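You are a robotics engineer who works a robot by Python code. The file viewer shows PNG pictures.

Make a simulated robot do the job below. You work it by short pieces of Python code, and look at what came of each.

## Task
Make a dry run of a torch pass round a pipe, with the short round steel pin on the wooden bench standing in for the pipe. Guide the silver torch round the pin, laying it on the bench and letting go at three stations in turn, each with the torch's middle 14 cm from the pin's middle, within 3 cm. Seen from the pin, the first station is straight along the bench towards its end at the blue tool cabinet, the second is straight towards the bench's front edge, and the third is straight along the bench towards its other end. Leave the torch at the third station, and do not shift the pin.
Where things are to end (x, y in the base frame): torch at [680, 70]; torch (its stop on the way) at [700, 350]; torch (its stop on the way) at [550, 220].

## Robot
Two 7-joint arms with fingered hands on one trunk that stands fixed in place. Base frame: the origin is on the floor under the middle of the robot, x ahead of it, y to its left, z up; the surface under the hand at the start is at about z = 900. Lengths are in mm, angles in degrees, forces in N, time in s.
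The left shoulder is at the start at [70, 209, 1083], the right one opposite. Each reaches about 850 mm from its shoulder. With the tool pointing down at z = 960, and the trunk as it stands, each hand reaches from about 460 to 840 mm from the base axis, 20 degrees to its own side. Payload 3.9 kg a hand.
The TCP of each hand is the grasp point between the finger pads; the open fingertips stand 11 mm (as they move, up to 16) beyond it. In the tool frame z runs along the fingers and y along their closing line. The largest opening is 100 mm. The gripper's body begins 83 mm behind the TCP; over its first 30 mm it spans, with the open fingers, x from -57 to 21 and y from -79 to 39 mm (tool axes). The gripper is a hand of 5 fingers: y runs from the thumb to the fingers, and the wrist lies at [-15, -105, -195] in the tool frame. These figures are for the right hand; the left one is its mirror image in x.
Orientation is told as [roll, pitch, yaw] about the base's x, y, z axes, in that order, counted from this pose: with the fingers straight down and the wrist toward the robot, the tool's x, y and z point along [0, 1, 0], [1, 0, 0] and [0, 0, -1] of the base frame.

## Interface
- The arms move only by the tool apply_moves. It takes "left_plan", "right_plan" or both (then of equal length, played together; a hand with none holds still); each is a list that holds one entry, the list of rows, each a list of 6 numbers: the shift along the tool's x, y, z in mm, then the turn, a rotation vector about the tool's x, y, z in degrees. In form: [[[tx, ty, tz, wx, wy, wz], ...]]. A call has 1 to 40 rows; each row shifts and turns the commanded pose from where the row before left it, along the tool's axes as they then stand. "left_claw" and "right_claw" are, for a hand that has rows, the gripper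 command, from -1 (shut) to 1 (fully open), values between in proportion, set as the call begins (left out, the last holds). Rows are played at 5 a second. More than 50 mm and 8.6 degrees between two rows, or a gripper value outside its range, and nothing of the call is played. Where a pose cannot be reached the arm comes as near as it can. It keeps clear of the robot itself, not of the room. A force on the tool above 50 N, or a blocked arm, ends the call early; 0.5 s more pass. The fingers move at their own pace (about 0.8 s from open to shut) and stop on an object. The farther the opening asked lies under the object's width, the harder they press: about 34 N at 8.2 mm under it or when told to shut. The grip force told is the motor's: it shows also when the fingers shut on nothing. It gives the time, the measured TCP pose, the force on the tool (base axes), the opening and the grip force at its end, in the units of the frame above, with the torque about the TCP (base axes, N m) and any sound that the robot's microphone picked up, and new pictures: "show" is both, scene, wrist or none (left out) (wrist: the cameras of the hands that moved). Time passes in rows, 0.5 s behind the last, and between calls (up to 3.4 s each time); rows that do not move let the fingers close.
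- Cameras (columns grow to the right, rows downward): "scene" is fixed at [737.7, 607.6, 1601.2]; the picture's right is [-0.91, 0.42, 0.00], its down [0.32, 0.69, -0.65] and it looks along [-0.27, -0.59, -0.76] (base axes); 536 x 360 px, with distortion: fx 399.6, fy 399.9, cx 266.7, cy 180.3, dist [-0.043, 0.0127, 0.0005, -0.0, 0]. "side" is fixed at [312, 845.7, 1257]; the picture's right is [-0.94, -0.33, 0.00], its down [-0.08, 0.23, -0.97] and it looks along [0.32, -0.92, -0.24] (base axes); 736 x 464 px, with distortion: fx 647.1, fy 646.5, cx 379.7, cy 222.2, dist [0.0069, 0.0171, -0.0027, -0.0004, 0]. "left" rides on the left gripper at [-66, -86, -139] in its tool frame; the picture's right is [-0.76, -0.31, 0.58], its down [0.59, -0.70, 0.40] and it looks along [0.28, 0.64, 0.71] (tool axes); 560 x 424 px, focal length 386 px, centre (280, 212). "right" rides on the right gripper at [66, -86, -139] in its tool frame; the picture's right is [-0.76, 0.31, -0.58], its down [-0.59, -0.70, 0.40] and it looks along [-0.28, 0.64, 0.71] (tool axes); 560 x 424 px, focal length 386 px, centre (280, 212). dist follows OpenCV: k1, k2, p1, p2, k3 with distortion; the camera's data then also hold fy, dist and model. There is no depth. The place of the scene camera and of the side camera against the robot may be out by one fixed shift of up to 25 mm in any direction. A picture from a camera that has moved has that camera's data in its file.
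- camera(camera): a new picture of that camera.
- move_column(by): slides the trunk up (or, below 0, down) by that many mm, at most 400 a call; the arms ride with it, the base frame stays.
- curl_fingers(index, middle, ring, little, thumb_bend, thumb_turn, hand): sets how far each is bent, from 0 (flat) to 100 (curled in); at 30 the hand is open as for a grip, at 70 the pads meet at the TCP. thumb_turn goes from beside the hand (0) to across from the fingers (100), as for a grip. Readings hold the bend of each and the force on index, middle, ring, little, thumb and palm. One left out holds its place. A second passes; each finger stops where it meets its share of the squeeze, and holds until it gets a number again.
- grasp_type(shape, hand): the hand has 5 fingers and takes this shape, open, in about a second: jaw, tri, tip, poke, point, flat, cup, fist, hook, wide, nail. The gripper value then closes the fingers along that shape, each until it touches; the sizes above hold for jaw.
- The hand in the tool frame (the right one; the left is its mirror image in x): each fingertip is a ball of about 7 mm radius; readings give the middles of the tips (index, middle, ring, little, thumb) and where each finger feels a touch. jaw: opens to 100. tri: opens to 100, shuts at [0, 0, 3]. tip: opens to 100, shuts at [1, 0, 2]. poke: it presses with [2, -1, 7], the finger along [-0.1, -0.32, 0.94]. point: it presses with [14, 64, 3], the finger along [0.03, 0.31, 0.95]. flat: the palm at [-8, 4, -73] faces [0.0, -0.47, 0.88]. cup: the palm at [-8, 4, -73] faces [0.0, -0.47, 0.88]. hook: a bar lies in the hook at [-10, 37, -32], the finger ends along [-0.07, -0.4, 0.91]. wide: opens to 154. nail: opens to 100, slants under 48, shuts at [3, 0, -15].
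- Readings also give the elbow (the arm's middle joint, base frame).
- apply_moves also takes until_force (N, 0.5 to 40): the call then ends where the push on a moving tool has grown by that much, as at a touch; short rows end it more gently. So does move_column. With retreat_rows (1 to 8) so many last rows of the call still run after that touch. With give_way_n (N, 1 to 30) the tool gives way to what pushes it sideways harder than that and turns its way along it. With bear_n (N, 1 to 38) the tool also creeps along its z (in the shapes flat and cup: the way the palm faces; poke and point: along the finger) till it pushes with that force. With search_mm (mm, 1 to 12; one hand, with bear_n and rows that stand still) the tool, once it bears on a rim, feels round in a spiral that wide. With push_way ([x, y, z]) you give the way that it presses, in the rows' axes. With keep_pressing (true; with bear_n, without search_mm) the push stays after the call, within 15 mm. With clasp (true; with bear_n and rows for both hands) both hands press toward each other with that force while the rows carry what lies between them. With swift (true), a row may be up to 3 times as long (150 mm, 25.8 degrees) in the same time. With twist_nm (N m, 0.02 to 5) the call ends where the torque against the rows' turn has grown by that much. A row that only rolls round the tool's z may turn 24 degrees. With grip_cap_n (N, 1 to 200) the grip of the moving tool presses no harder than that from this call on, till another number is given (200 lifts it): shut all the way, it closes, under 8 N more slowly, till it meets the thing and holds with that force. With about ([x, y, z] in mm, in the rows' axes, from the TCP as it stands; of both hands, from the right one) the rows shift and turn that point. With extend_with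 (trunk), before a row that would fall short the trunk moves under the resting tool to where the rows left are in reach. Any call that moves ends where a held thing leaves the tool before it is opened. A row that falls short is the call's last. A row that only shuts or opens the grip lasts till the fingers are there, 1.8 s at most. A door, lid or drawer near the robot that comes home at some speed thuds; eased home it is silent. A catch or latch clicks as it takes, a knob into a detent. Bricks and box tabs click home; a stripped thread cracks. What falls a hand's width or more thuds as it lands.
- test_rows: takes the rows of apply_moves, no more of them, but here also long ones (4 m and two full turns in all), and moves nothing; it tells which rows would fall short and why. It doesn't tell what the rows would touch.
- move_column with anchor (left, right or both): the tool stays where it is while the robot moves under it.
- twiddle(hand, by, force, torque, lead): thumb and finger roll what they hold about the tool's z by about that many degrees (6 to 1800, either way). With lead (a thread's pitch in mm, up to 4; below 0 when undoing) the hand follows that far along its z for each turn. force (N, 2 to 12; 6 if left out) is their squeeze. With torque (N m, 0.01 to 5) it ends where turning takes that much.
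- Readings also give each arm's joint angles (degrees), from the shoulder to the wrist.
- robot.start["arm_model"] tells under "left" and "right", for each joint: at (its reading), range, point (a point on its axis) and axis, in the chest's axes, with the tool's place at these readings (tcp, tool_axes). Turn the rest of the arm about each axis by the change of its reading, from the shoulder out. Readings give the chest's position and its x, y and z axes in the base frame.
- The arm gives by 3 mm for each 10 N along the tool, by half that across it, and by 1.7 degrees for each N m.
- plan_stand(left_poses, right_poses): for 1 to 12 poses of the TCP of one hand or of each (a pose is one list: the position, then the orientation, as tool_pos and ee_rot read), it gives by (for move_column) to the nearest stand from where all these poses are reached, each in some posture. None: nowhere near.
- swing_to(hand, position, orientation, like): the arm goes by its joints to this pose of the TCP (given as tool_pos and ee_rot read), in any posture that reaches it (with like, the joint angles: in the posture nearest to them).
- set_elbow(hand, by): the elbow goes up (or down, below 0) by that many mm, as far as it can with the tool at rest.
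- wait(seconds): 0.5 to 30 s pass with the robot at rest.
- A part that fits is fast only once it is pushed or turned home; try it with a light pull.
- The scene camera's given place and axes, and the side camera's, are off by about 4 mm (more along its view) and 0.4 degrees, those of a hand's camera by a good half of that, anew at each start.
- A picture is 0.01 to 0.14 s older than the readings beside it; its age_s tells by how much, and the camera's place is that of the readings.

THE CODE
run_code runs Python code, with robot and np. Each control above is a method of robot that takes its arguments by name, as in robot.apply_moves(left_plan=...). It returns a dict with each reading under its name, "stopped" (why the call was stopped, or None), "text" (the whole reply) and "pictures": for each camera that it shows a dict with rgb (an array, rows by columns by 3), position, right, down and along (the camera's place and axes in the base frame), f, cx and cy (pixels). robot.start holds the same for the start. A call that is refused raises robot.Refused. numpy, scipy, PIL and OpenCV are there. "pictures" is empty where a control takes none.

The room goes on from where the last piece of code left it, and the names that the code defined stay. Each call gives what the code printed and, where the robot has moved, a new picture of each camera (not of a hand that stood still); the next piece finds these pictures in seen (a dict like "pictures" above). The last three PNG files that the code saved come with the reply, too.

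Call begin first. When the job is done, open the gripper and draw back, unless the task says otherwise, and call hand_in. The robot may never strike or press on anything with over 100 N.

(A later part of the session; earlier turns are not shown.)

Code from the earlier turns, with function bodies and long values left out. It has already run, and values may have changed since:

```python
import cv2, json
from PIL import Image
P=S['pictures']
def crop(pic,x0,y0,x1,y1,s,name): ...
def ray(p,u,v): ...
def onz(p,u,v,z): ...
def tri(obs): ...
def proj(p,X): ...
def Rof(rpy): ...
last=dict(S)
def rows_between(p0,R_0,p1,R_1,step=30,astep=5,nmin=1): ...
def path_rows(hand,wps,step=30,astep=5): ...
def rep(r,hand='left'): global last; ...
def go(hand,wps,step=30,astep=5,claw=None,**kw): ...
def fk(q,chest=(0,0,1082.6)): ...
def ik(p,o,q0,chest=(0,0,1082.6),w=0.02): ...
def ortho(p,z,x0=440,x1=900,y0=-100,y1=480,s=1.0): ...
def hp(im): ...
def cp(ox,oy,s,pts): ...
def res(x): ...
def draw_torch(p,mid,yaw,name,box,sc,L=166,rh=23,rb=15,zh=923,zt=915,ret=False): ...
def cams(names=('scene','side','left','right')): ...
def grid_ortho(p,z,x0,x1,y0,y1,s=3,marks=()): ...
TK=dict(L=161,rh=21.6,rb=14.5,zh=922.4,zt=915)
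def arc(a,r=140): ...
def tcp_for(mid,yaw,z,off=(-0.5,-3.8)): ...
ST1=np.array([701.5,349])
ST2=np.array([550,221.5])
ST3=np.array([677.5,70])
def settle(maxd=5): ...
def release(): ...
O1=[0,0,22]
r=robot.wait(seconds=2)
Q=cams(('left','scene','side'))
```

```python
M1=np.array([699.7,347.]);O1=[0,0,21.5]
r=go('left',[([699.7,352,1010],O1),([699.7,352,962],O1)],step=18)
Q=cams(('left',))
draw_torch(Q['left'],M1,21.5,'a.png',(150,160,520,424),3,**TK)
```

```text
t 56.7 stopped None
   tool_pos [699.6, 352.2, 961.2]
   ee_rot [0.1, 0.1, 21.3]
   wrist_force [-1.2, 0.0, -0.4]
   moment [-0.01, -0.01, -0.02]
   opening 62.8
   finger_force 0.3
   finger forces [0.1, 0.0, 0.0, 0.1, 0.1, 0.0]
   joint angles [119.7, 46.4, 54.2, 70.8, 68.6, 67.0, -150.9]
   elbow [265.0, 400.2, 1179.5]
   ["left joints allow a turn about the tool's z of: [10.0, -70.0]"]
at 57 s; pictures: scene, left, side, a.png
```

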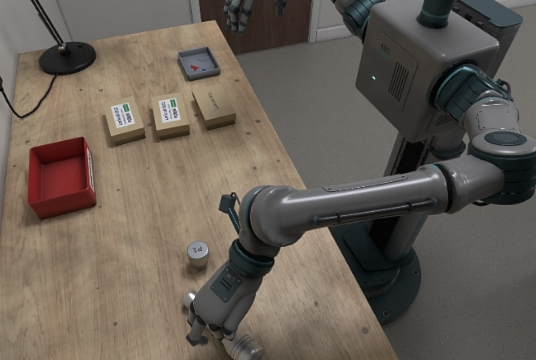

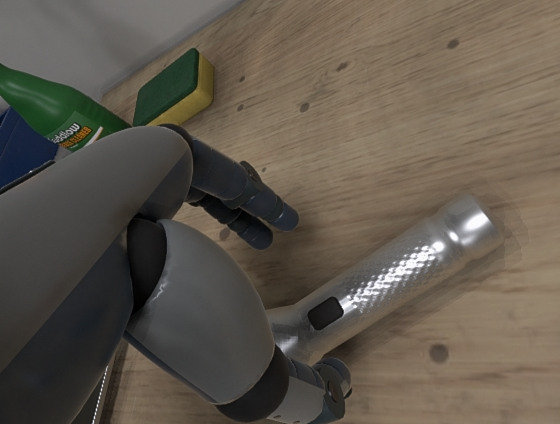

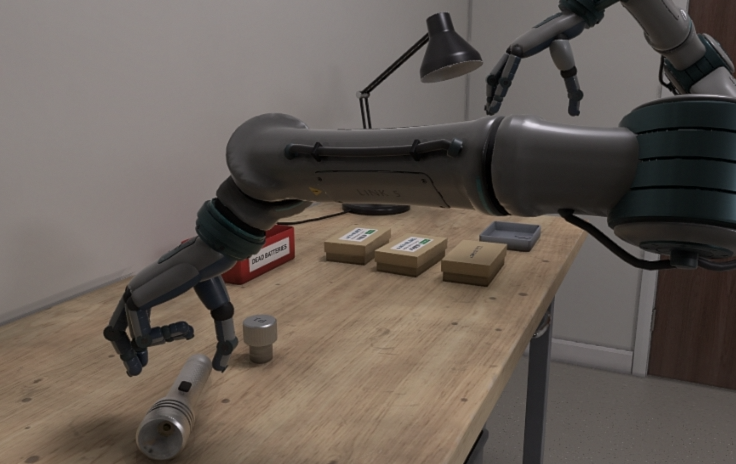

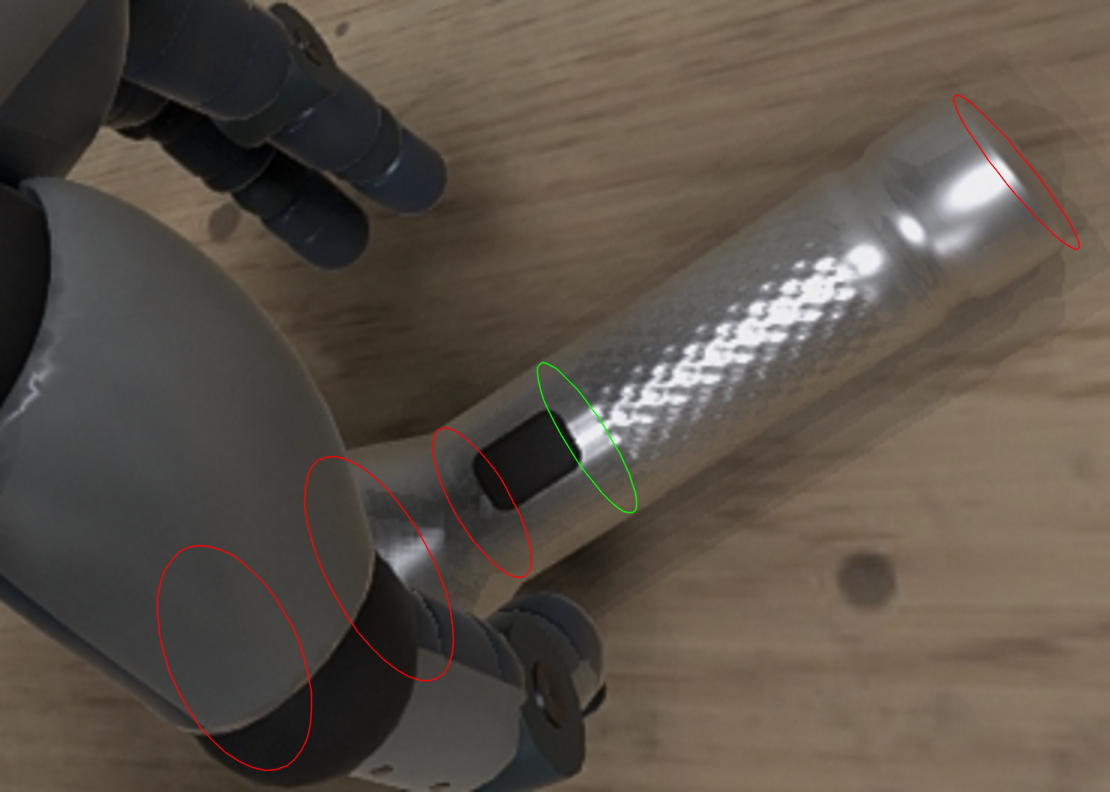

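```python
def pick(xy,O):
    r=go('left',[([xy[0],xy[1],919.8],O)],step=6,until_force=4)
    if r['stopped'] is not None: return False
    r=robot.apply_moves(left_plan=[[[0]*6]*7],left_claw=-1,grip_cap_n=16);rep(r);print(r['left_fingertips'])
    f=r['left_finger forces']
    if not(17<r['left_opening']<32 and f[0]>3 and f[1]>3 and f[4]>8): print('odd grip');return False
    r=go('left',[([xy[0],xy[1],940],O)],step=5)
    r=go('left',[([xy[0],xy[1],990],O)],step=12);print(r['left_fingertips'])
    return True
print(pick([699.7,352],O1))
```

```text
t 58.7 stopped None
   tool_pos [697.7, 352.4, 922.8]
   ee_rot [0.0, 0.1, 21.9]
   wrist_force [0.5, -0.6, -1.0]
   moment [0.02, -0.01, 0.0]
   opening 62.8
   finger_force 0.0
   finger forces [0.0, 0.0, 0.0, 0.0, 0.0, 0.0]
   joint angles [116.4, 47.1, 53.3, 72.6, 66.7, 62.8, -145.6]
   elbow [269.5, 404.0, 1163.8]
   ["left joints allow a turn about the tool's z of: [20.0, -70.0]"]
t 62.0 stopped None
   tool_pos [697.9, 352.3, 922.8]
   ee_rot [0.0, 0.1, 21.9]
   wrist_force [-0.8, 0.2, -0.1]
   moment [-0.02, -0.01, 0.03]
   opening 24.1
   finger_force 15.9
   finger forces [5.5, 8.3, 0.1, 0.1, 14.2, 0.0]
   joint angles [116.4, 47.1, 53.3, 72.6, 66.7, 62.8, -145.6]
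   elbow [267.1, 402.3, 1164.0]
   ["left joints allow a turn about the tool's z of: [20.0, -70.0]"]
[[-9.0, 17.9, 3.3], [8.7, 17.4, 3.8], [22.3, -20.5, -55.1], [30.5, -18.4, -63.4], [-0.6, -21.9, 3.2]]
t 63.3 stopped None
   tool_pos [700.8, 352.3, 938.1]
   ee_rot [-0.1, 0.2, 21.4]
   wrist_force [0.9, 0.2, -2.4]
   moment [-0.04, 0.0, -0.03]
   opening 23.9
   finger_force 15.4
   finger forces [5.5, 8.3, 0.0, 0.0, 13.9, 0.1]
   joint angles [117.6, 46.7, 53.7, 71.6, 68.0, 64.2, -148.2]
   elbow [269.0, 403.9, 1170.8]
   ["left joints allow a turn about the tool's z of: [10.0, -70.0]"]
t 64.6 stopped None
   tool_pos [698.7, 352.2, 990.9]
   ee_rot [0.3, -0.2, 21.3]
   wrist_force [-0.2, 0.1, -2.2]
   moment [-0.07, -0.02, 0.01]
   opening 23.9
   finger_force 15.8
   finger forces [5.3, 8.2, 0.0, 0.1, 14.0, 0.0]
   joint angles [122.7, 45.5, 53.8, 69.9, 69.8, 69.7, -153.5]
   elbow [264.3, 394.9, 1188.0]
   ["left joints allow a turn about the tool's z of: [10.0, -70.0]"]
[[-9.0, 17.9, 3.3], [8.7, 17.4, 3.8], [22.3, -20.5, -55.1], [30.5, -18.4, -63.4], [-0.2, -21.9, 2.9]]
True
at 65 s; pictures: scene, left, side
```

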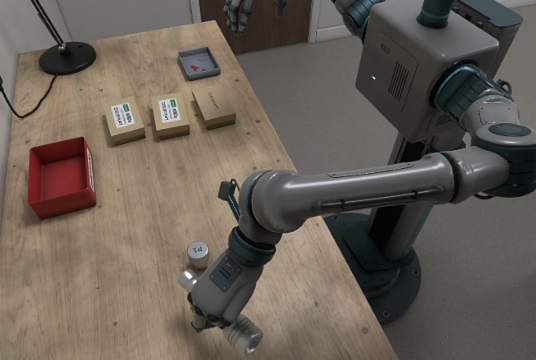

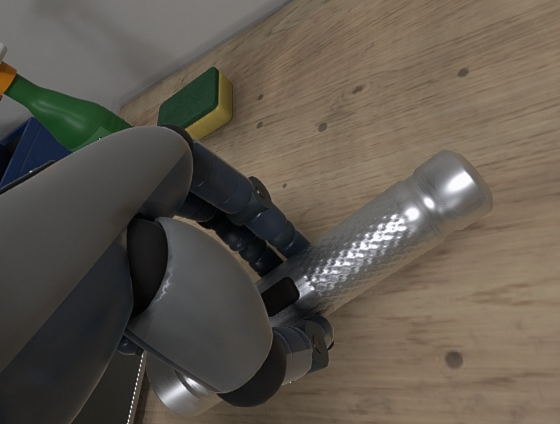

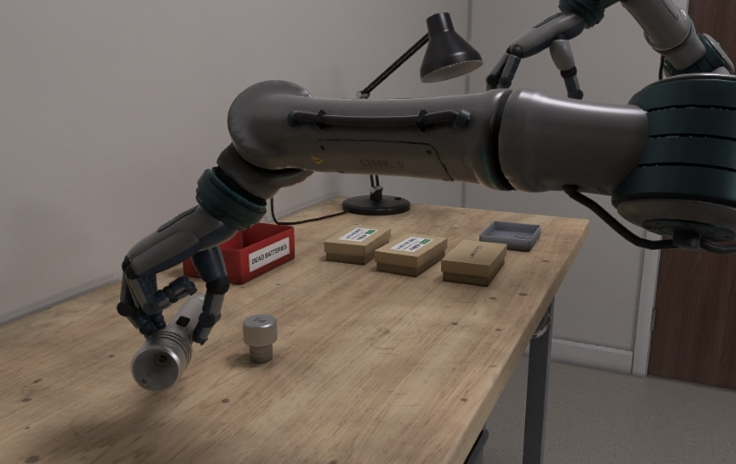

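```python
off=(-5.6,-2)
wps=[tcp_for(arc(107),20,990,off),tcp_for(arc(130),13,990,off),tcp_for(arc(152),4,990,off),tcp_for(ST2,-3,990,off)]
t=robot.test_rows(left_plan=[path_rows('left',wps+[tcp_for(ST2,-3,915,off)],30,5)]);print(t['text'])
if 'every row' in t['text']:
    r=go('left',wps,step=14,astep=3)
    r=go('left',[tcp_for(ST2,-3,945,off)],step=10,until_force=4)
    if r['stopped'] is None:
        r=go('left',[tcp_for(ST2,-3,924,off)],step=1.5,until_force=4)
        if r['stopped'] is None: settle(7)
```

```text
every row is in reach
left fingertips at the last pose, as now bent (base frame): [[571.0, 216.0, 910.0], [570.0, 233.0, 910.0], [534.0, 250.0, 969.0], [536.0, 258.0, 977.0], [531.0, 227.0, 911.0]]
t 68.2 stopped None
   tool_pos [553.6, 225.6, 990.9]
   ee_rot [0.0, -0.2, -2.8]
   wrist_force [-1.6, 0.7, -0.9]
   moment [0.0, 0.03, 0.01]
   opening 23.4
   finger_force 15.6
   finger forces [5.6, 7.9, 0.0, 0.0, 13.8, 0.0]
   joint angles [136.8, 64.1, 53.6, 113.9, 63.3, 72.6, -152.6]
   elbow [185.0, 454.8, 1181.5]
   ["left joints allow a turn about the tool's z of: [10.0, -330.0]"]
t 70.4 stopped None
   tool_pos [551.8, 228.4, 942.8]
   ee_rot [-0.1, -0.1, -2.8]
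   wrist_force [-0.3, -0.3, -2.9]
   moment [-0.02, -0.03, 0.01]
   opening 23.2
   finger_force 15.8
   finger forces [5.2, 9.3, 0.1, 0.0, 14.5, 0.0]
   joint angles [133.0, 65.6, 50.8, 116.6, 58.5, 67.5, -147.2]
   elbow [184.8, 460.2, 1168.8]
   ["left joints allow a turn about the tool's z of: [10.0, -330.0]"]
t 73.3 stopped None
   tool_pos [550.4, 224.7, 923.5]
   ee_rot [-0.1, 0.2, -3.2]
   wrist_force [0.2, -0.6, -1.5]
   moment [0.01, 0.0, -0.02]
   opening 23.2
   finger_force 16.2
   finger forces [5.2, 9.1, 0.1, 0.1, 14.6, 0.0]
   joint angles [131.1, 65.2, 49.9, 116.7, 57.2, 65.2, -145.2]
   elbow [191.8, 459.3, 1164.2]
   ["left joints allow a turn about the tool's z of: [20.0, -330.0]"]
settle stopped in row 12 (left hand): the force on the tool changed by as much as was asked; the commanded pose now lies on the row's line, as far along as the tool got [552.6, 226.3, 921.0] [0.1, 0.4, -1.6]
  rest [552.7, 226.4, 921.0] [-1.8, 0.1, -1.3] [5.4, 9.7, 0.0, 0.0, 15.6, 0.0]
at 77 s; pictures: scene, left, side
```

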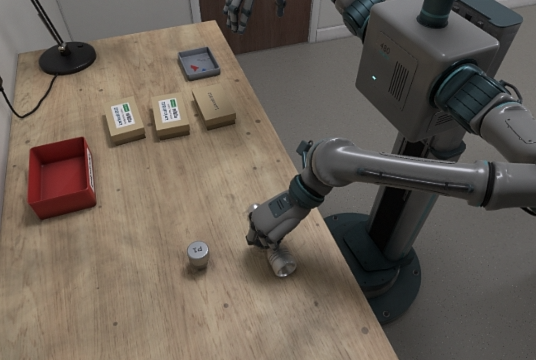

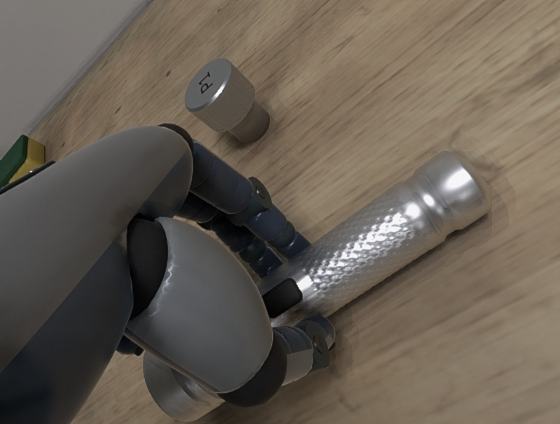

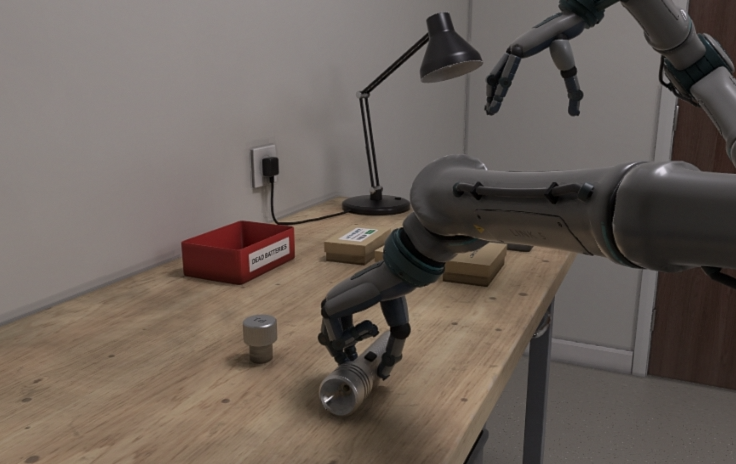

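```python
r=robot.apply_moves(left_plan=[[[0,0,0.5,0,0,0]]*3],until_force=4);last.update(r);print(r['stopped'],r['left_tool_pos'])
r=robot.wait(seconds=0.8);rep(r)
if r['left_wrist_force'][2]>-0.7: release()
```

```text
None [552.9, 226.3, 920.5]
t 78.4 stopped None
   tool_pos [551.2, 226.0, 920.9]
   ee_rot [0.0, 0.2, -3.2]
   wrist_force [1.0, -0.5, 1.3]
   moment [0.05, -0.02, 0.0]
   opening 23.4
   finger_force 15.9
   finger forces [5.3, 9.9, 0.0, 0.0, 15.5, 0.0]
   joint angles [130.7, 65.2, 49.6, 116.7, 56.7, 64.7, -144.8]
   elbow [189.9, 461.9, 1164.0]
   []
open1 39.0 [0.1, 0.0, 0.1, 0.1, 0.0, 0.0] [551.7, 226.5, 919.5] [0.2, 0.1, -0.2]
open2 65.8 [0.0, 0.0, 0.0, 0.0, 0.0, 0.0] [551.7, 226.4, 919.5] [-0.9, -0.6, 0.2]
at 83 s; pictures: scene, left, side, a.png
```

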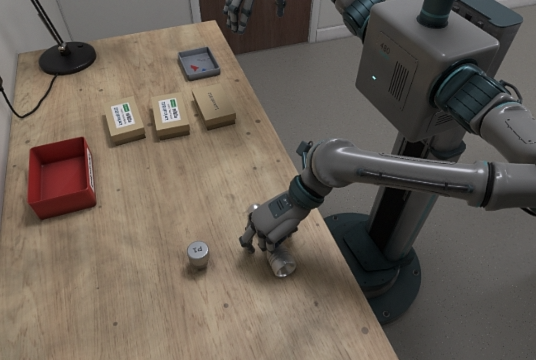

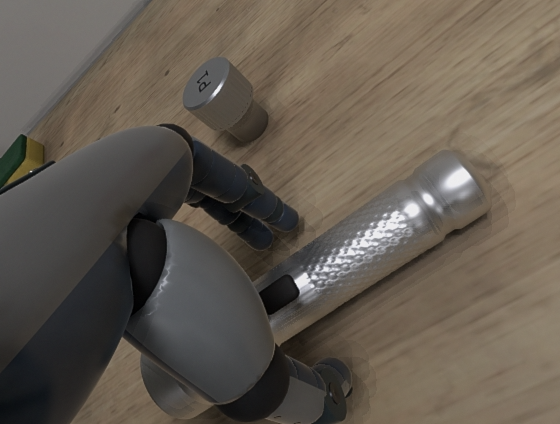

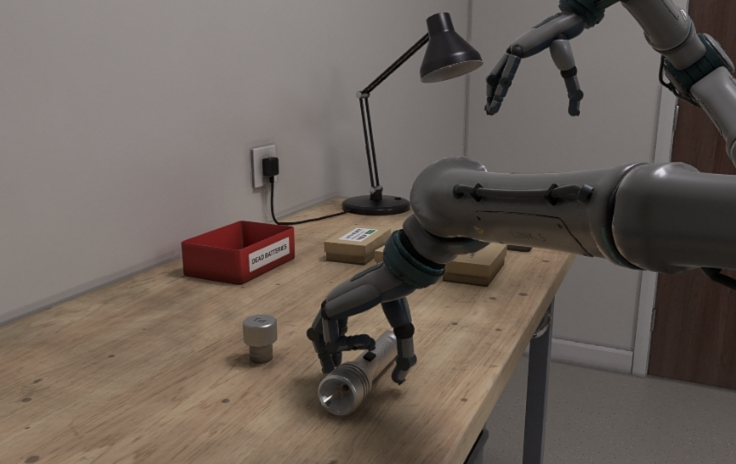

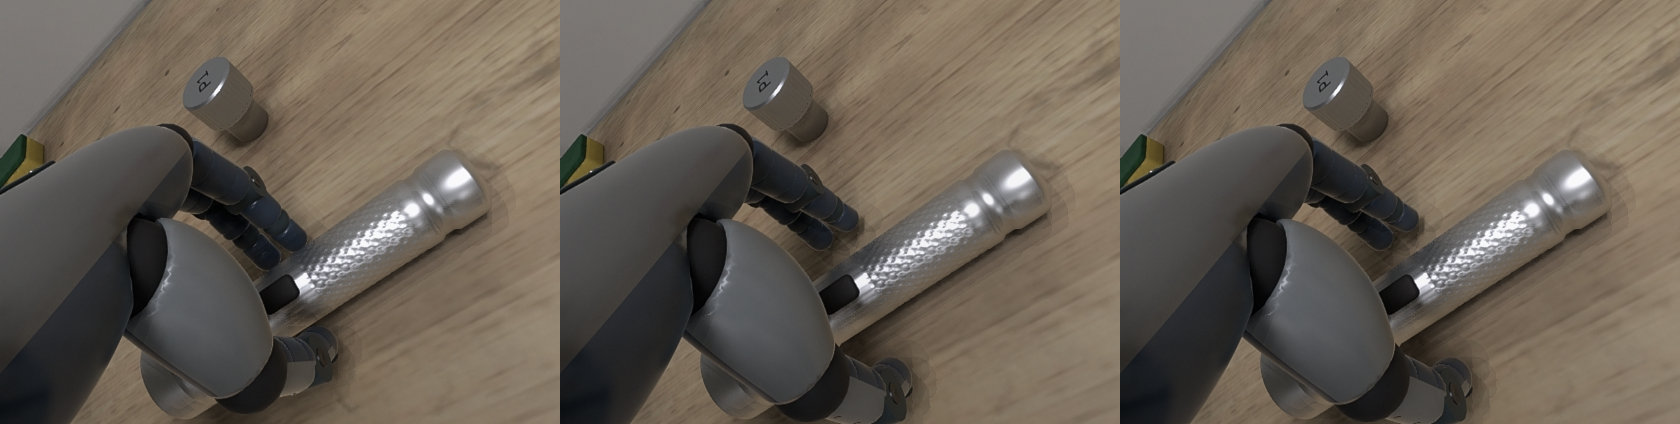

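```python
O2=[0,0,-3]
r=go('left',[([551.7,226.4,1000],O2)],step=12)
r=go('left',[([515,250,1055],O2)],step=20)
r=robot.wait(seconds=2);last.update(r)
Q=cams(('left','scene','side'))
Image.fromarray(grid_ortho(Q['left'],918.5,480,740,100,340,3,[ST2])).save('a.png')
draw_torch(Q['left'],ST2,-3,'b.png',(260,140,560,400),3,**TK)
```

```text
t 85.0 stopped None
   tool_pos [552.3, 225.7, 999.8]
   ee_rot [0.0, 0.2, -3.2]
   wrist_force [0.1, 0.4, 0.2]
   moment [0.01, -0.03, 0.02]
   opening 65.8
   finger_force 0.0
   finger forces [0.0, 0.0, 0.1, 0.0, 0.0, 0.0]
   joint angles [138.8, 63.5, 52.7, 113.3, 65.2, 73.2, -154.1]
   elbow [179.9, 453.5, 1183.5]
   ["left joints allow a turn about the tool's z of: [10.0, -330.0]"]
t 86.3 stopped None
   tool_pos [514.8, 252.4, 1055.1]
   ee_rot [-0.1, -0.2, -3.1]
   wrist_force [0.5, 0.0, 0.2]
   moment [0.0, 0.01, 0.0]
   opening 65.8
   finger_force 0.0
   finger forces [0.1, 0.0, 0.0, 0.0, 0.0, 0.0]
   joint angles [149.3, 70.7, 52.9, 116.4, 66.5, 84.3, -163.8]
   elbow [145.8, 472.4, 1178.9]
   ["left joints allow a turn about the tool's z of: [0.0, -340.0]"]
at 88 s; pictures: scene, left, side, a.png, b.png
```

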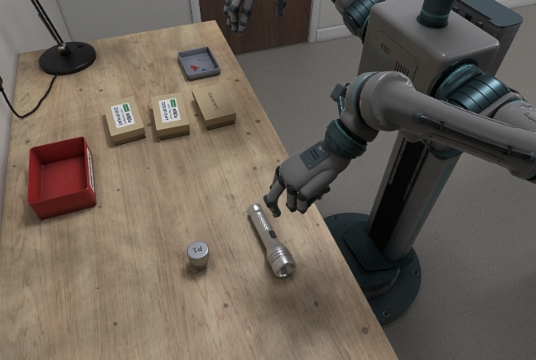

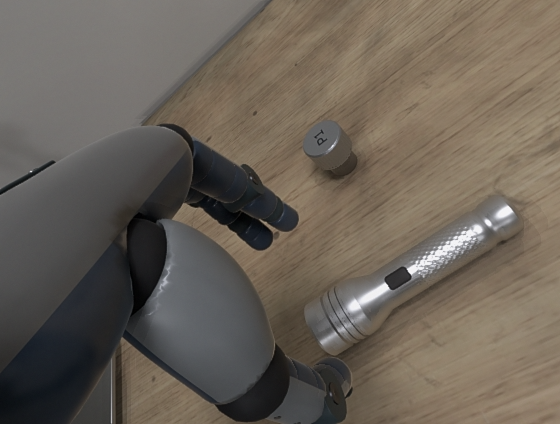

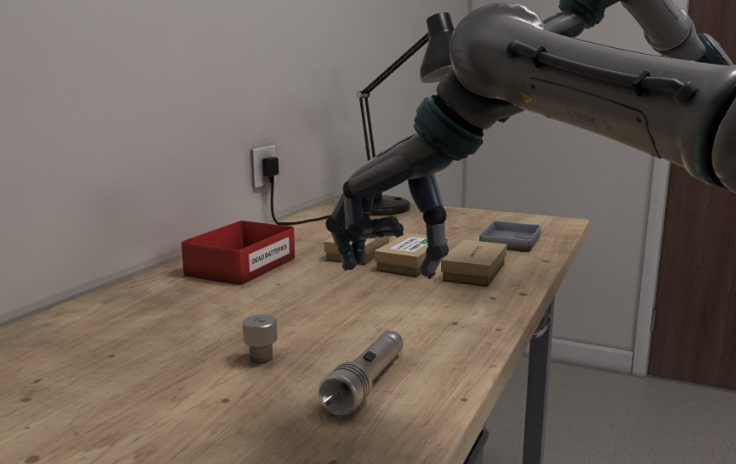

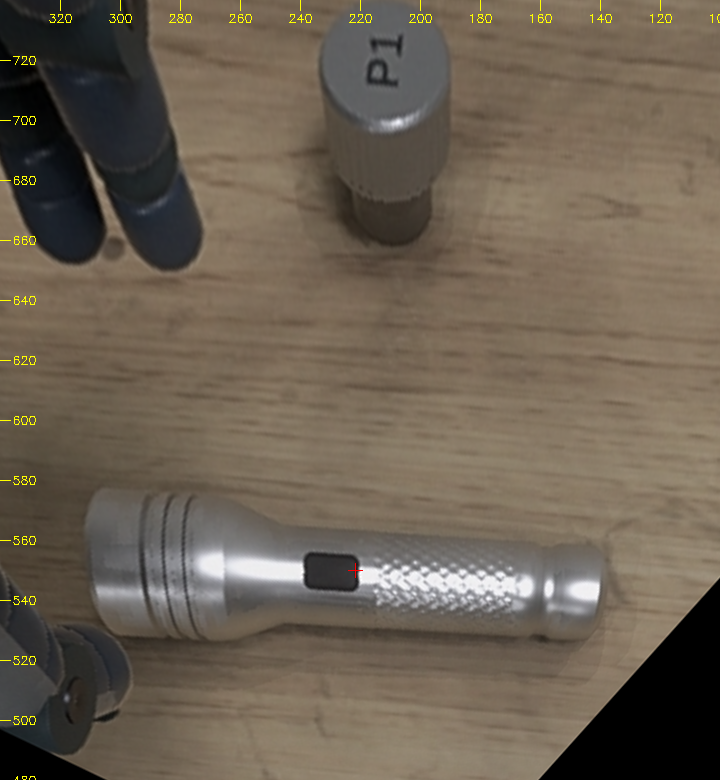

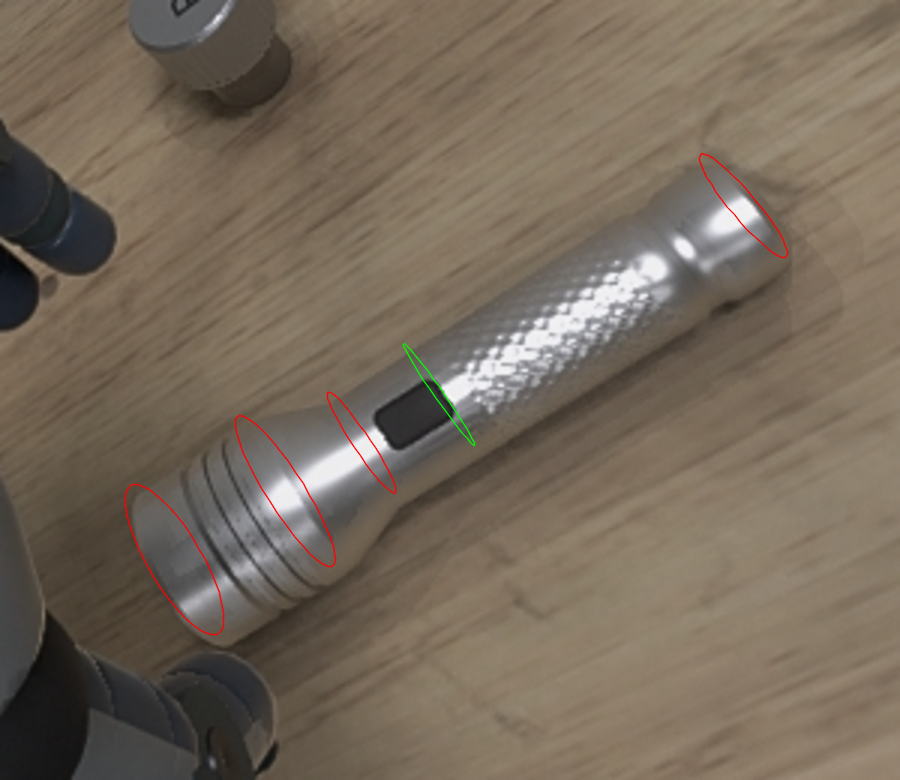

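```python
M2=np.array([547.7,221.5])
r=go('left',[([549,226.5,1010],O2),([549,226.5,962],O2)],step=18)
Q=cams(('left',))
draw_torch(Q['left'],M2,-3,'a.png',(150,160,520,424),3,**TK)
```

```text
t 90.1 stopped None
   tool_pos [547.7, 224.7, 960.9]
   ee_rot [0.0, 0.0, -2.6]
   wrist_force [0.0, -0.1, -0.1]
   moment [-0.02, -0.01, 0.01]
   opening 65.8
   finger_force 0.1
   finger forces [0.0, 0.0, 0.0, 0.0, 0.1, 0.1]
   joint angles [136.6, 64.6, 49.7, 116.4, 61.0, 69.0, -148.3]
   elbow [184.0, 460.6, 1178.2]
   ["left joints allow a turn about the tool's z of: [10.0, -330.0]"]
at 90 s; pictures: scene, left, side, a.png
```

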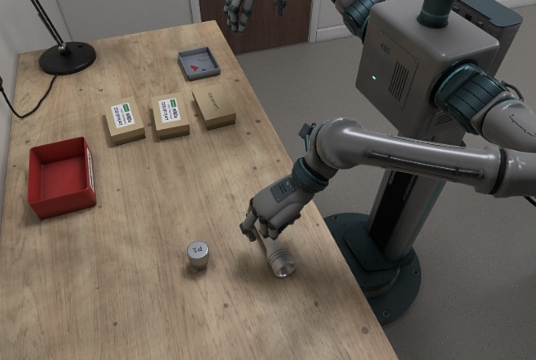

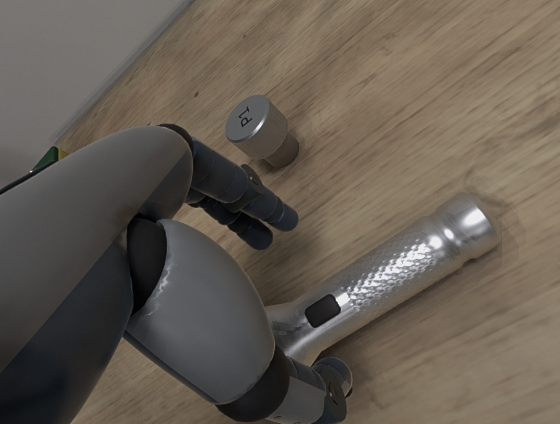

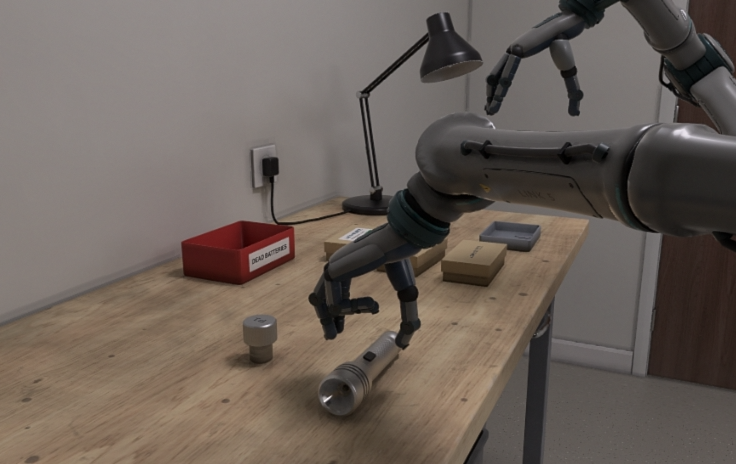

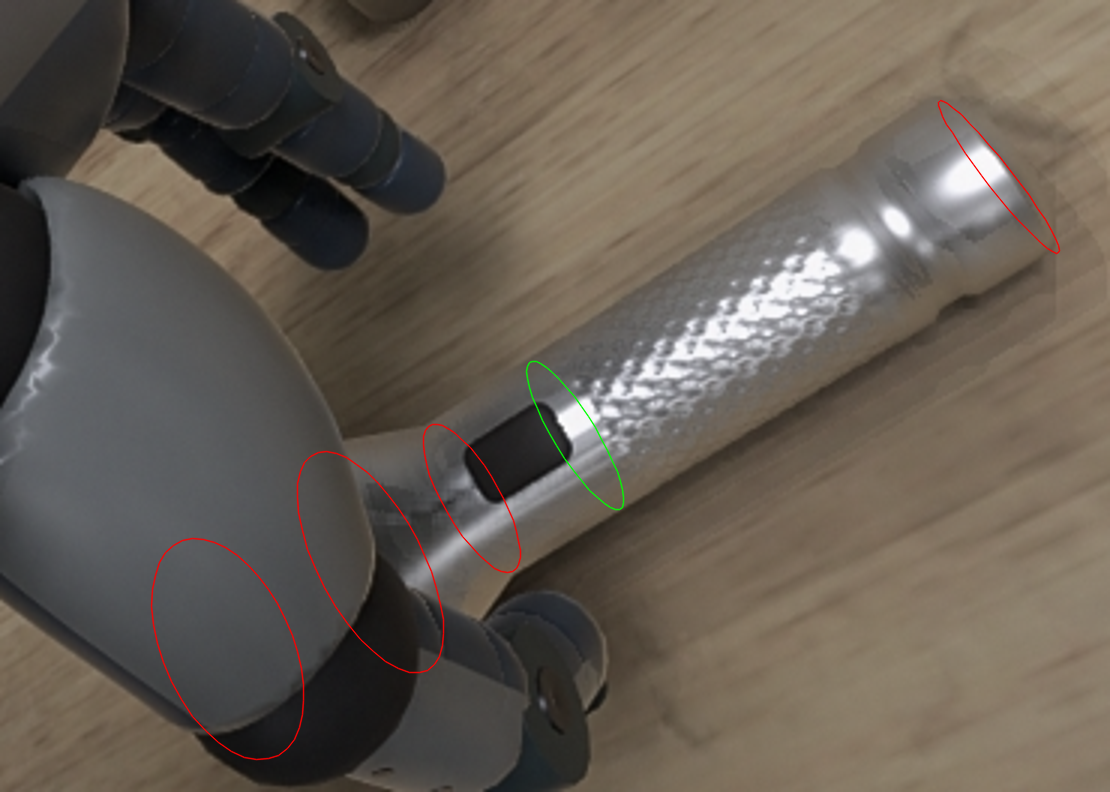

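```python
print(pick([549,226.5],O2))
```

```text
t 92.2 stopped None
   tool_pos [549.5, 227.0, 919.9]
   ee_rot [0.1, 0.0, -3.3]
   wrist_force [-0.2, -0.6, 0.4]
   moment [-0.03, 0.01, 0.03]
   opening 65.8
   finger_force 0.0
   finger forces [0.0, 0.0, 0.0, 0.1, 0.1, 0.1]
   joint angles [130.7, 65.8, 49.5, 117.3, 56.1, 64.7, -144.6]
   elbow [186.0, 460.4, 1161.5]
   ["left joints allow a turn about the tool's z of: [20.0, -330.0]"]
t 95.3 stopped None
   tool_pos [549.7, 227.3, 919.5]
   ee_rot [0.0, -0.1, -3.1]
   wrist_force [0.1, -0.1, -0.6]
   moment [-0.03, 0.0, -0.04]
   opening 22.2
   finger_force 15.9
   finger forces [9.3, 6.4, 0.0, 0.0, 15.3, 0.0]
   joint angles [130.7, 65.8, 49.5, 117.3, 56.1, 64.7, -144.5]
   elbow [189.3, 461.1, 1161.1]
   ["left joints allow a turn about the tool's z of: [20.0, -330.0]"]
[[-9.8, 14.9, 4.2], [8.7, 15.4, 2.9], [23.3, -19.2, -54.2], [31.3, -17.6, -62.3], [0.2, -23.2, 2.3]]
t 96.8 stopped None
   tool_pos [549.0, 226.9, 941.3]
   ee_rot [-0.1, -0.1, -3.1]
   wrist_force [0.3, 1.0, -1.6]
   moment [-0.03, 0.0, 0.04]
   opening 21.9
   finger_force 15.9
   finger forces [9.3, 6.4, 0.1, 0.1, 15.4, 0.0]
   joint angles [133.0, 65.5, 50.3, 116.9, 58.5, 67.0, -146.9]
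   elbow [181.1, 461.1, 1168.2]
   ["left joints allow a turn about the tool's z of: [10.0, -330.0]"]
t 98.1 stopped None
   tool_pos [549.7, 225.8, 989.2]
   ee_rot [-0.1, -0.1, -3.1]
   wrist_force [0.7, 0.0, -2.6]
   moment [0.01, 0.0, 0.01]
   opening 21.9
   finger_force 15.8
   finger forces [9.3, 6.2, 0.0, 0.0, 15.3, 0.0]
   joint angles [137.9, 64.4, 52.3, 114.7, 63.6, 72.2, -152.5]
   elbow [179.2, 459.0, 1183.8]
   ["left joints allow a turn about the tool's z of: [10.0, -330.0]"]
[[-8.8, 16.3, 3.9], [8.7, 15.4, 2.9], [21.7, -19.5, -54.5], [31.9, -16.7, -63.0], [0.2, -23.2, 2.3]]
True
at 98 s; pictures: scene, left, side
```

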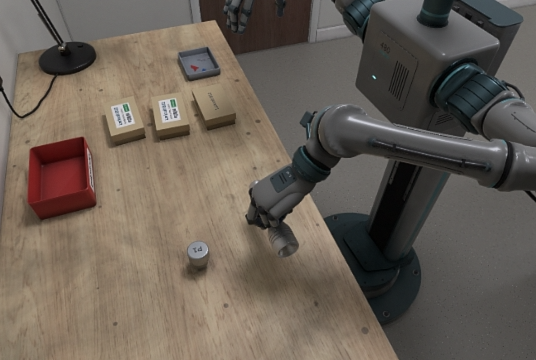

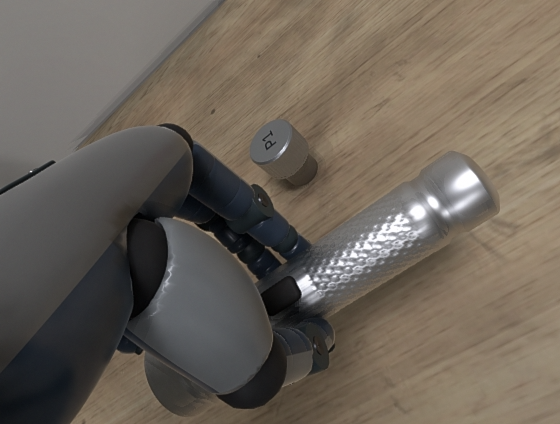

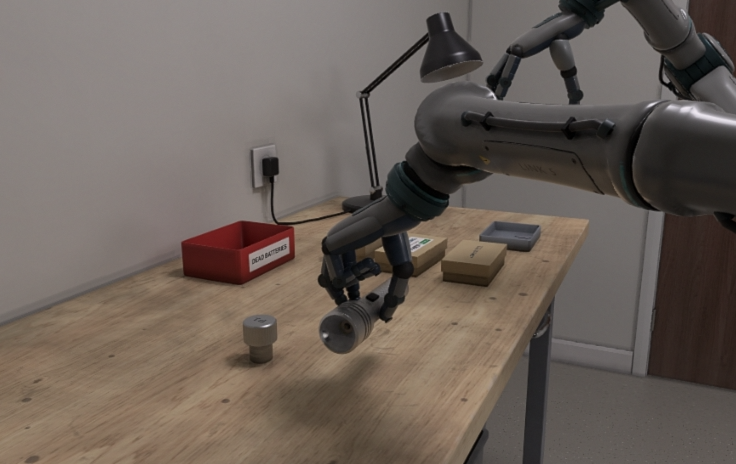

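```python
off=(-5.8,-3.8)
wps=[tcp_for(arc(197),-4,990,off),tcp_for(arc(220),-6,990,off),tcp_for(arc(243),-6,990,off),tcp_for(ST3,-6,990,off)]
t=robot.test_rows(left_plan=[path_rows('left',wps+[tcp_for(ST3,-6,915,off)],30,5)]);print(t['text'])
if 'every row' in t['text']:
    r=go('left',wps,step=14,astep=3)
```

```text
every row is in reach
left fingertips at the last pose, as now bent (base frame): [[697.0, 65.0, 910.0], [698.0, 83.0, 911.0], [664.0, 101.0, 970.0], [668.0, 109.0, 978.0], [659.0, 78.0, 911.0]]
t 102.0 stopped None
   tool_pos [682.6, 74.0, 988.1]
   ee_rot [0.3, 0.1, -5.7]
   wrist_force [0.4, 0.0, -1.9]
   moment [0.03, 0.02, 0.05]
   opening 21.9
   finger_force 16.4
   finger forces [9.4, 5.9, 0.1, 0.0, 15.0, 0.1]
   joint angles [119.0, 25.4, 62.4, 76.1, 74.9, 65.3, -151.5]
   elbow [313.8, 309.3, 1206.3]
   ["left joints allow a turn about the tool's z of: [10.0, -80.0]"]
at 102 s; pictures: scene, left, side
```

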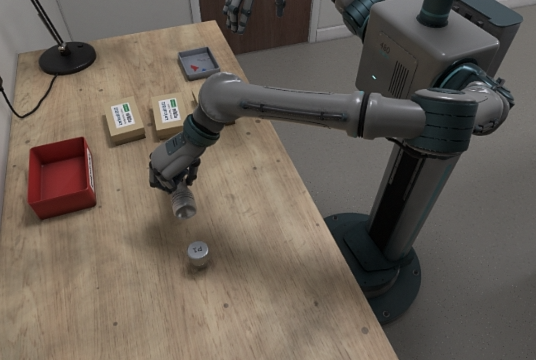

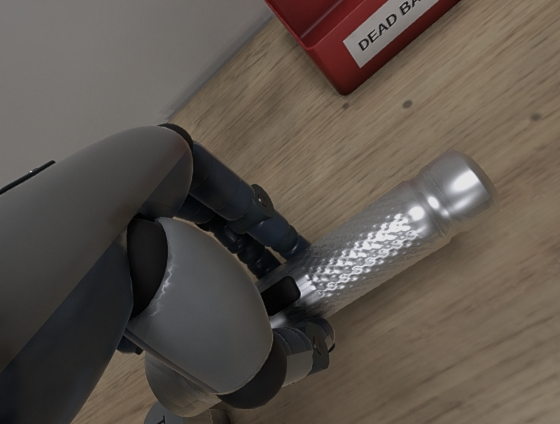

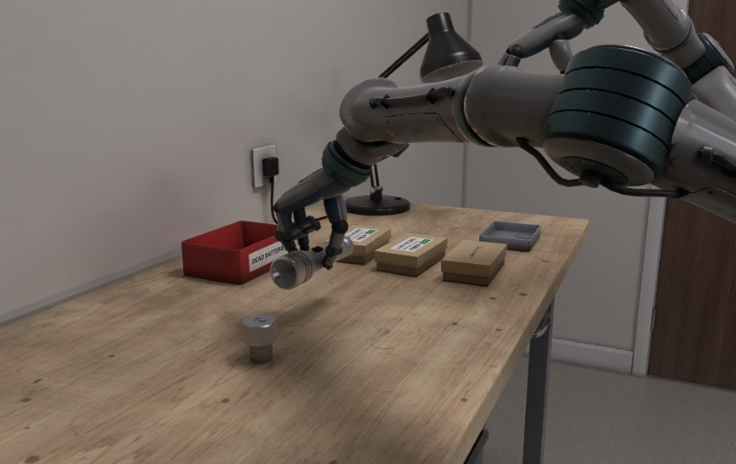

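```python
r=go('left',[tcp_for(ST3,-6,942,off)],step=10,until_force=4)
if r['stopped'] is None:
    r=go('left',[tcp_for(ST3,-6,922,off)],step=1.5,until_force=4)
    if r['stopped'] is None: settle(6)
```

```text
t 104.3 stopped None
   tool_pos [682.2, 77.3, 942.9]
   ee_rot [0.2, 0.1, -6.3]
   wrist_force [0.7, -0.1, -2.8]
   moment [0.01, -0.02, -0.01]
   opening 21.4
   finger_force 15.9
   finger forces [9.1, 5.9, 0.1, 0.0, 14.9, 0.0]
   joint angles [115.6, 26.4, 60.8, 78.7, 71.8, 60.5, -146.6]
   elbow [319.8, 313.8, 1189.4]
   ["left joints allow a turn about the tool's z of: [10.0, -80.0]"]
t 107.4 stopped None
   tool_pos [681.4, 74.2, 923.2]
   ee_rot [-0.1, 0.1, -6.0]
   wrist_force [-0.4, 0.1, -1.8]
   moment [0.03, 0.04, -0.05]
   opening 21.2
   finger_force 16.0
   finger forces [8.9, 6.1, 0.0, 0.1, 14.6, 0.1]
   joint angles [112.9, 26.8, 61.7, 79.3, 68.9, 59.8, -144.2]
   elbow [322.4, 315.0, 1174.3]
   ["left joints allow a turn about the tool's z of: [20.0, -80.0]"]
settle stopped in row 10 (left hand): the force on the tool changed by as much as was asked; the commanded pose now lies on the row's line, as far along as the tool got [680.6, 75.9, 919.2] [0.3, 0.0, -0.8]
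  rest [680.7, 75.8, 919.0] [-0.9, -0.1, -1.3] [8.9, 5.7, 0.0, 0.1, 14.6, 0.1]
at 111 s; pictures: scene, left, side
```

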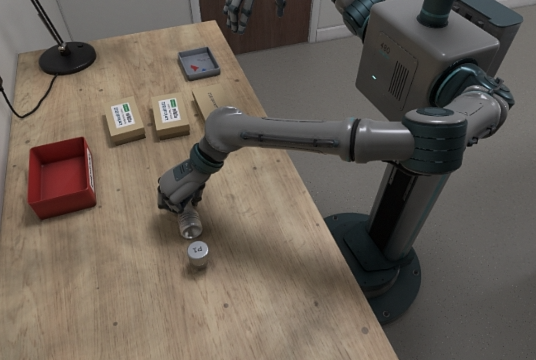

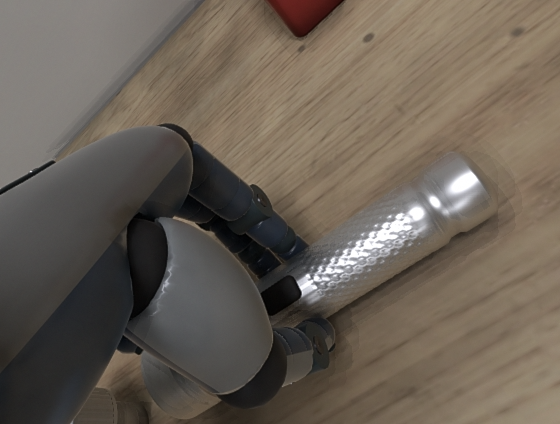

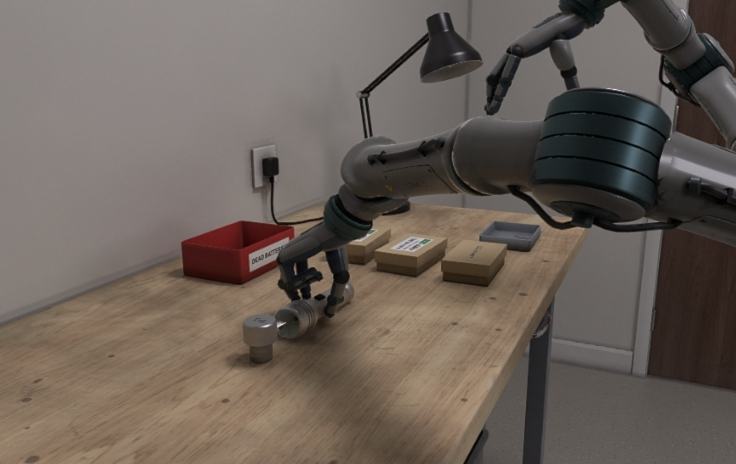

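```python
r=robot.apply_moves(left_plan=[[[0,0,0.4,0,0,0]]*3],until_force=4);last.update(r);print(r['stopped'],r['left_tool_pos'])
r=robot.wait(seconds=0.8);rep(r)
if r['left_wrist_force'][2]>-0.7: release()
```

```text
None [680.7, 75.8, 918.8]
t 112.2 stopped None
   tool_pos [680.6, 75.7, 918.7]
   ee_rot [0.0, 0.0, -6.0]
   wrist_force [0.6, -0.5, 1.4]
   moment [0.0, -0.06, 0.02]
   opening 21.7
   finger_force 16.4
   finger forces [9.2, 6.0, 0.0, 0.0, 15.3, 0.1]
   joint angles [112.6, 26.8, 61.5, 79.3, 68.6, 59.3, -143.8]
   elbow [324.5, 313.3, 1175.5]
   []
open1 37.5 [0.0, 0.0, 0.1, 0.0, 0.0, 0.0] [679.8, 75.6, 916.3] [0.7, -0.3, 0.1]
open2 67.2 [0.0, 0.0, 0.2, 0.1, 0.0, 0.0] [679.7, 75.6, 916.3] [-0.3, 0.3, -0.8]
at 117 s; pictures: scene, left, side, a.png
```

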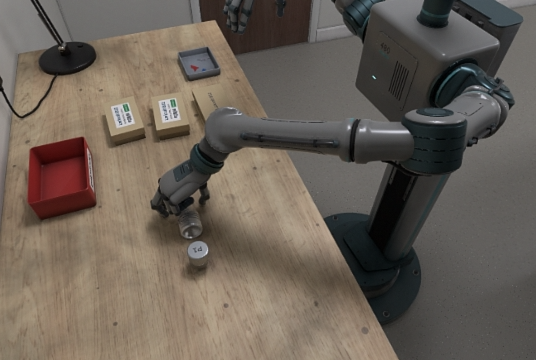

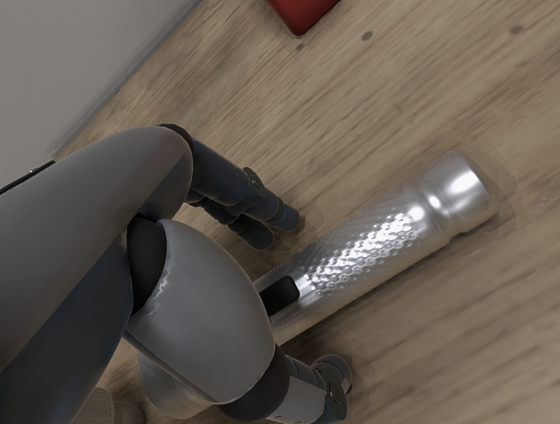

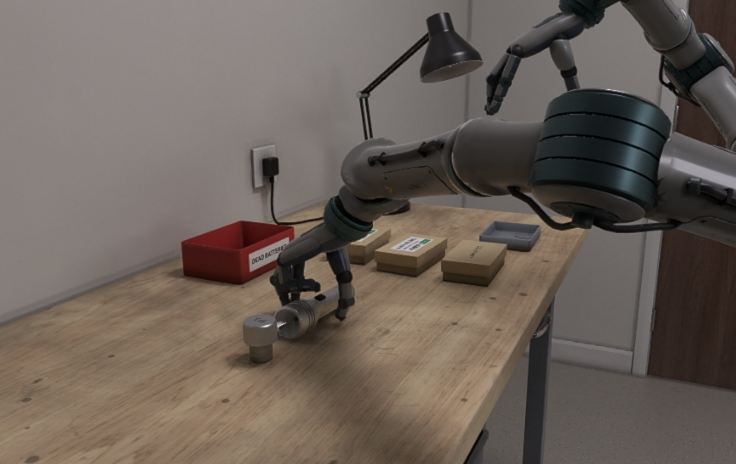

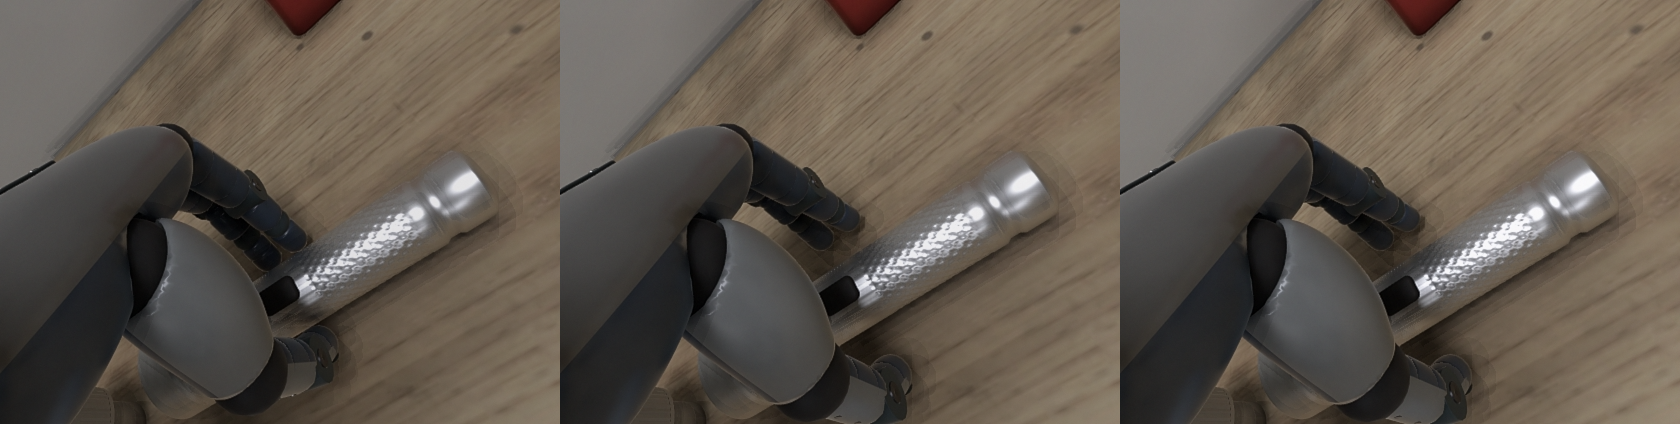

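```python
O3=[0,0,-6]
r=go('left',[([680,75.6,1010],O3)],step=12)
r=go('left',[([640,120,1060],O3),([530,200,1090],[0,0,0])],step=22,claw=1)
r=robot.wait(seconds=5);last.update(r)
Q=cams()
i1=draw_torch(Q['right'],ST3,-6,'',(100,0,300,170),4,ret=True,**TK)
i2=grid_ortho(Q['left'],918.5,600,770,-30,250,4,[ST3])
Image.fromarray(np.hstack([i1,i2])).save('a.png')
Image.fromarray(np.vstack([np.hstack([P['scene']['rgb'],Q['scene']['rgb']])])).resize((1608,540)).save('b.png')
for cam,(x0,y0,x1,y1) in (('scene',(184,238,212,270)),('side',(240,312,280,364))):
    a=hp(P[cam]['rgb'])[y0:y1,x0:x1];b=hp(Q[cam]['rgb'])[y0-6:y1+6,x0-6:x1+6]
    _,mx,_,loc=cv2.minMaxLoc(cv2.matchTemplate(b,a,cv2.TM_CCOEFF_NORMED));print('pin shift px',cam,loc[0]-6,loc[1]-6,round(mx,2))
Image.fromarray(np.hstack([P['side']['rgb'][280:400,220:420],Q['side']['rgb'][280:400,220:420]])).resize((1600,480),Image.BICUBIC).save('c.png')
```

```text
t 118.9 stopped None
   tool_pos [681.0, 74.6, 1012.5]
   ee_rot [-0.1, 0.1, -6.0]
   wrist_force [0.4, 0.4, 0.8]
   moment [-0.01, -0.03, 0.0]
   opening 67.2
   finger_force 0.1
   finger forces [0.0, 0.0, 0.1, 0.0, 0.1, 0.0]
   joint angles [120.1, 25.5, 64.3, 74.8, 75.6, 68.3, -154.7]
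   elbow [312.7, 307.2, 1210.0]
   ["left joints allow a turn about the tool's z of: [10.0, -80.0]"]
t 121.7 stopped None
   tool_pos [529.8, 201.3, 1086.7]
   ee_rot [0.1, -0.2, -0.2]
   wrist_force [0.2, -0.7, 0.2]
   moment [0.0, 0.03, -0.01]
   opening 98.0
   finger_force 0.1
   finger forces [0.0, 0.1, 0.0, 0.0, 0.0, 0.0]
   joint angles [147.2, 58.2, 57.4, 111.3, 69.6, 85.3, -155.5]
   elbow [176.8, 438.1, 1222.7]
   ["left joints allow a turn about the tool's z of: [10.0, -150.0]"]
pin shift px scene 0 0 0.84
pin shift px side -1 0 0.81
at 127 s; pictures: scene, left, side, a.png, b.png, c.png
```

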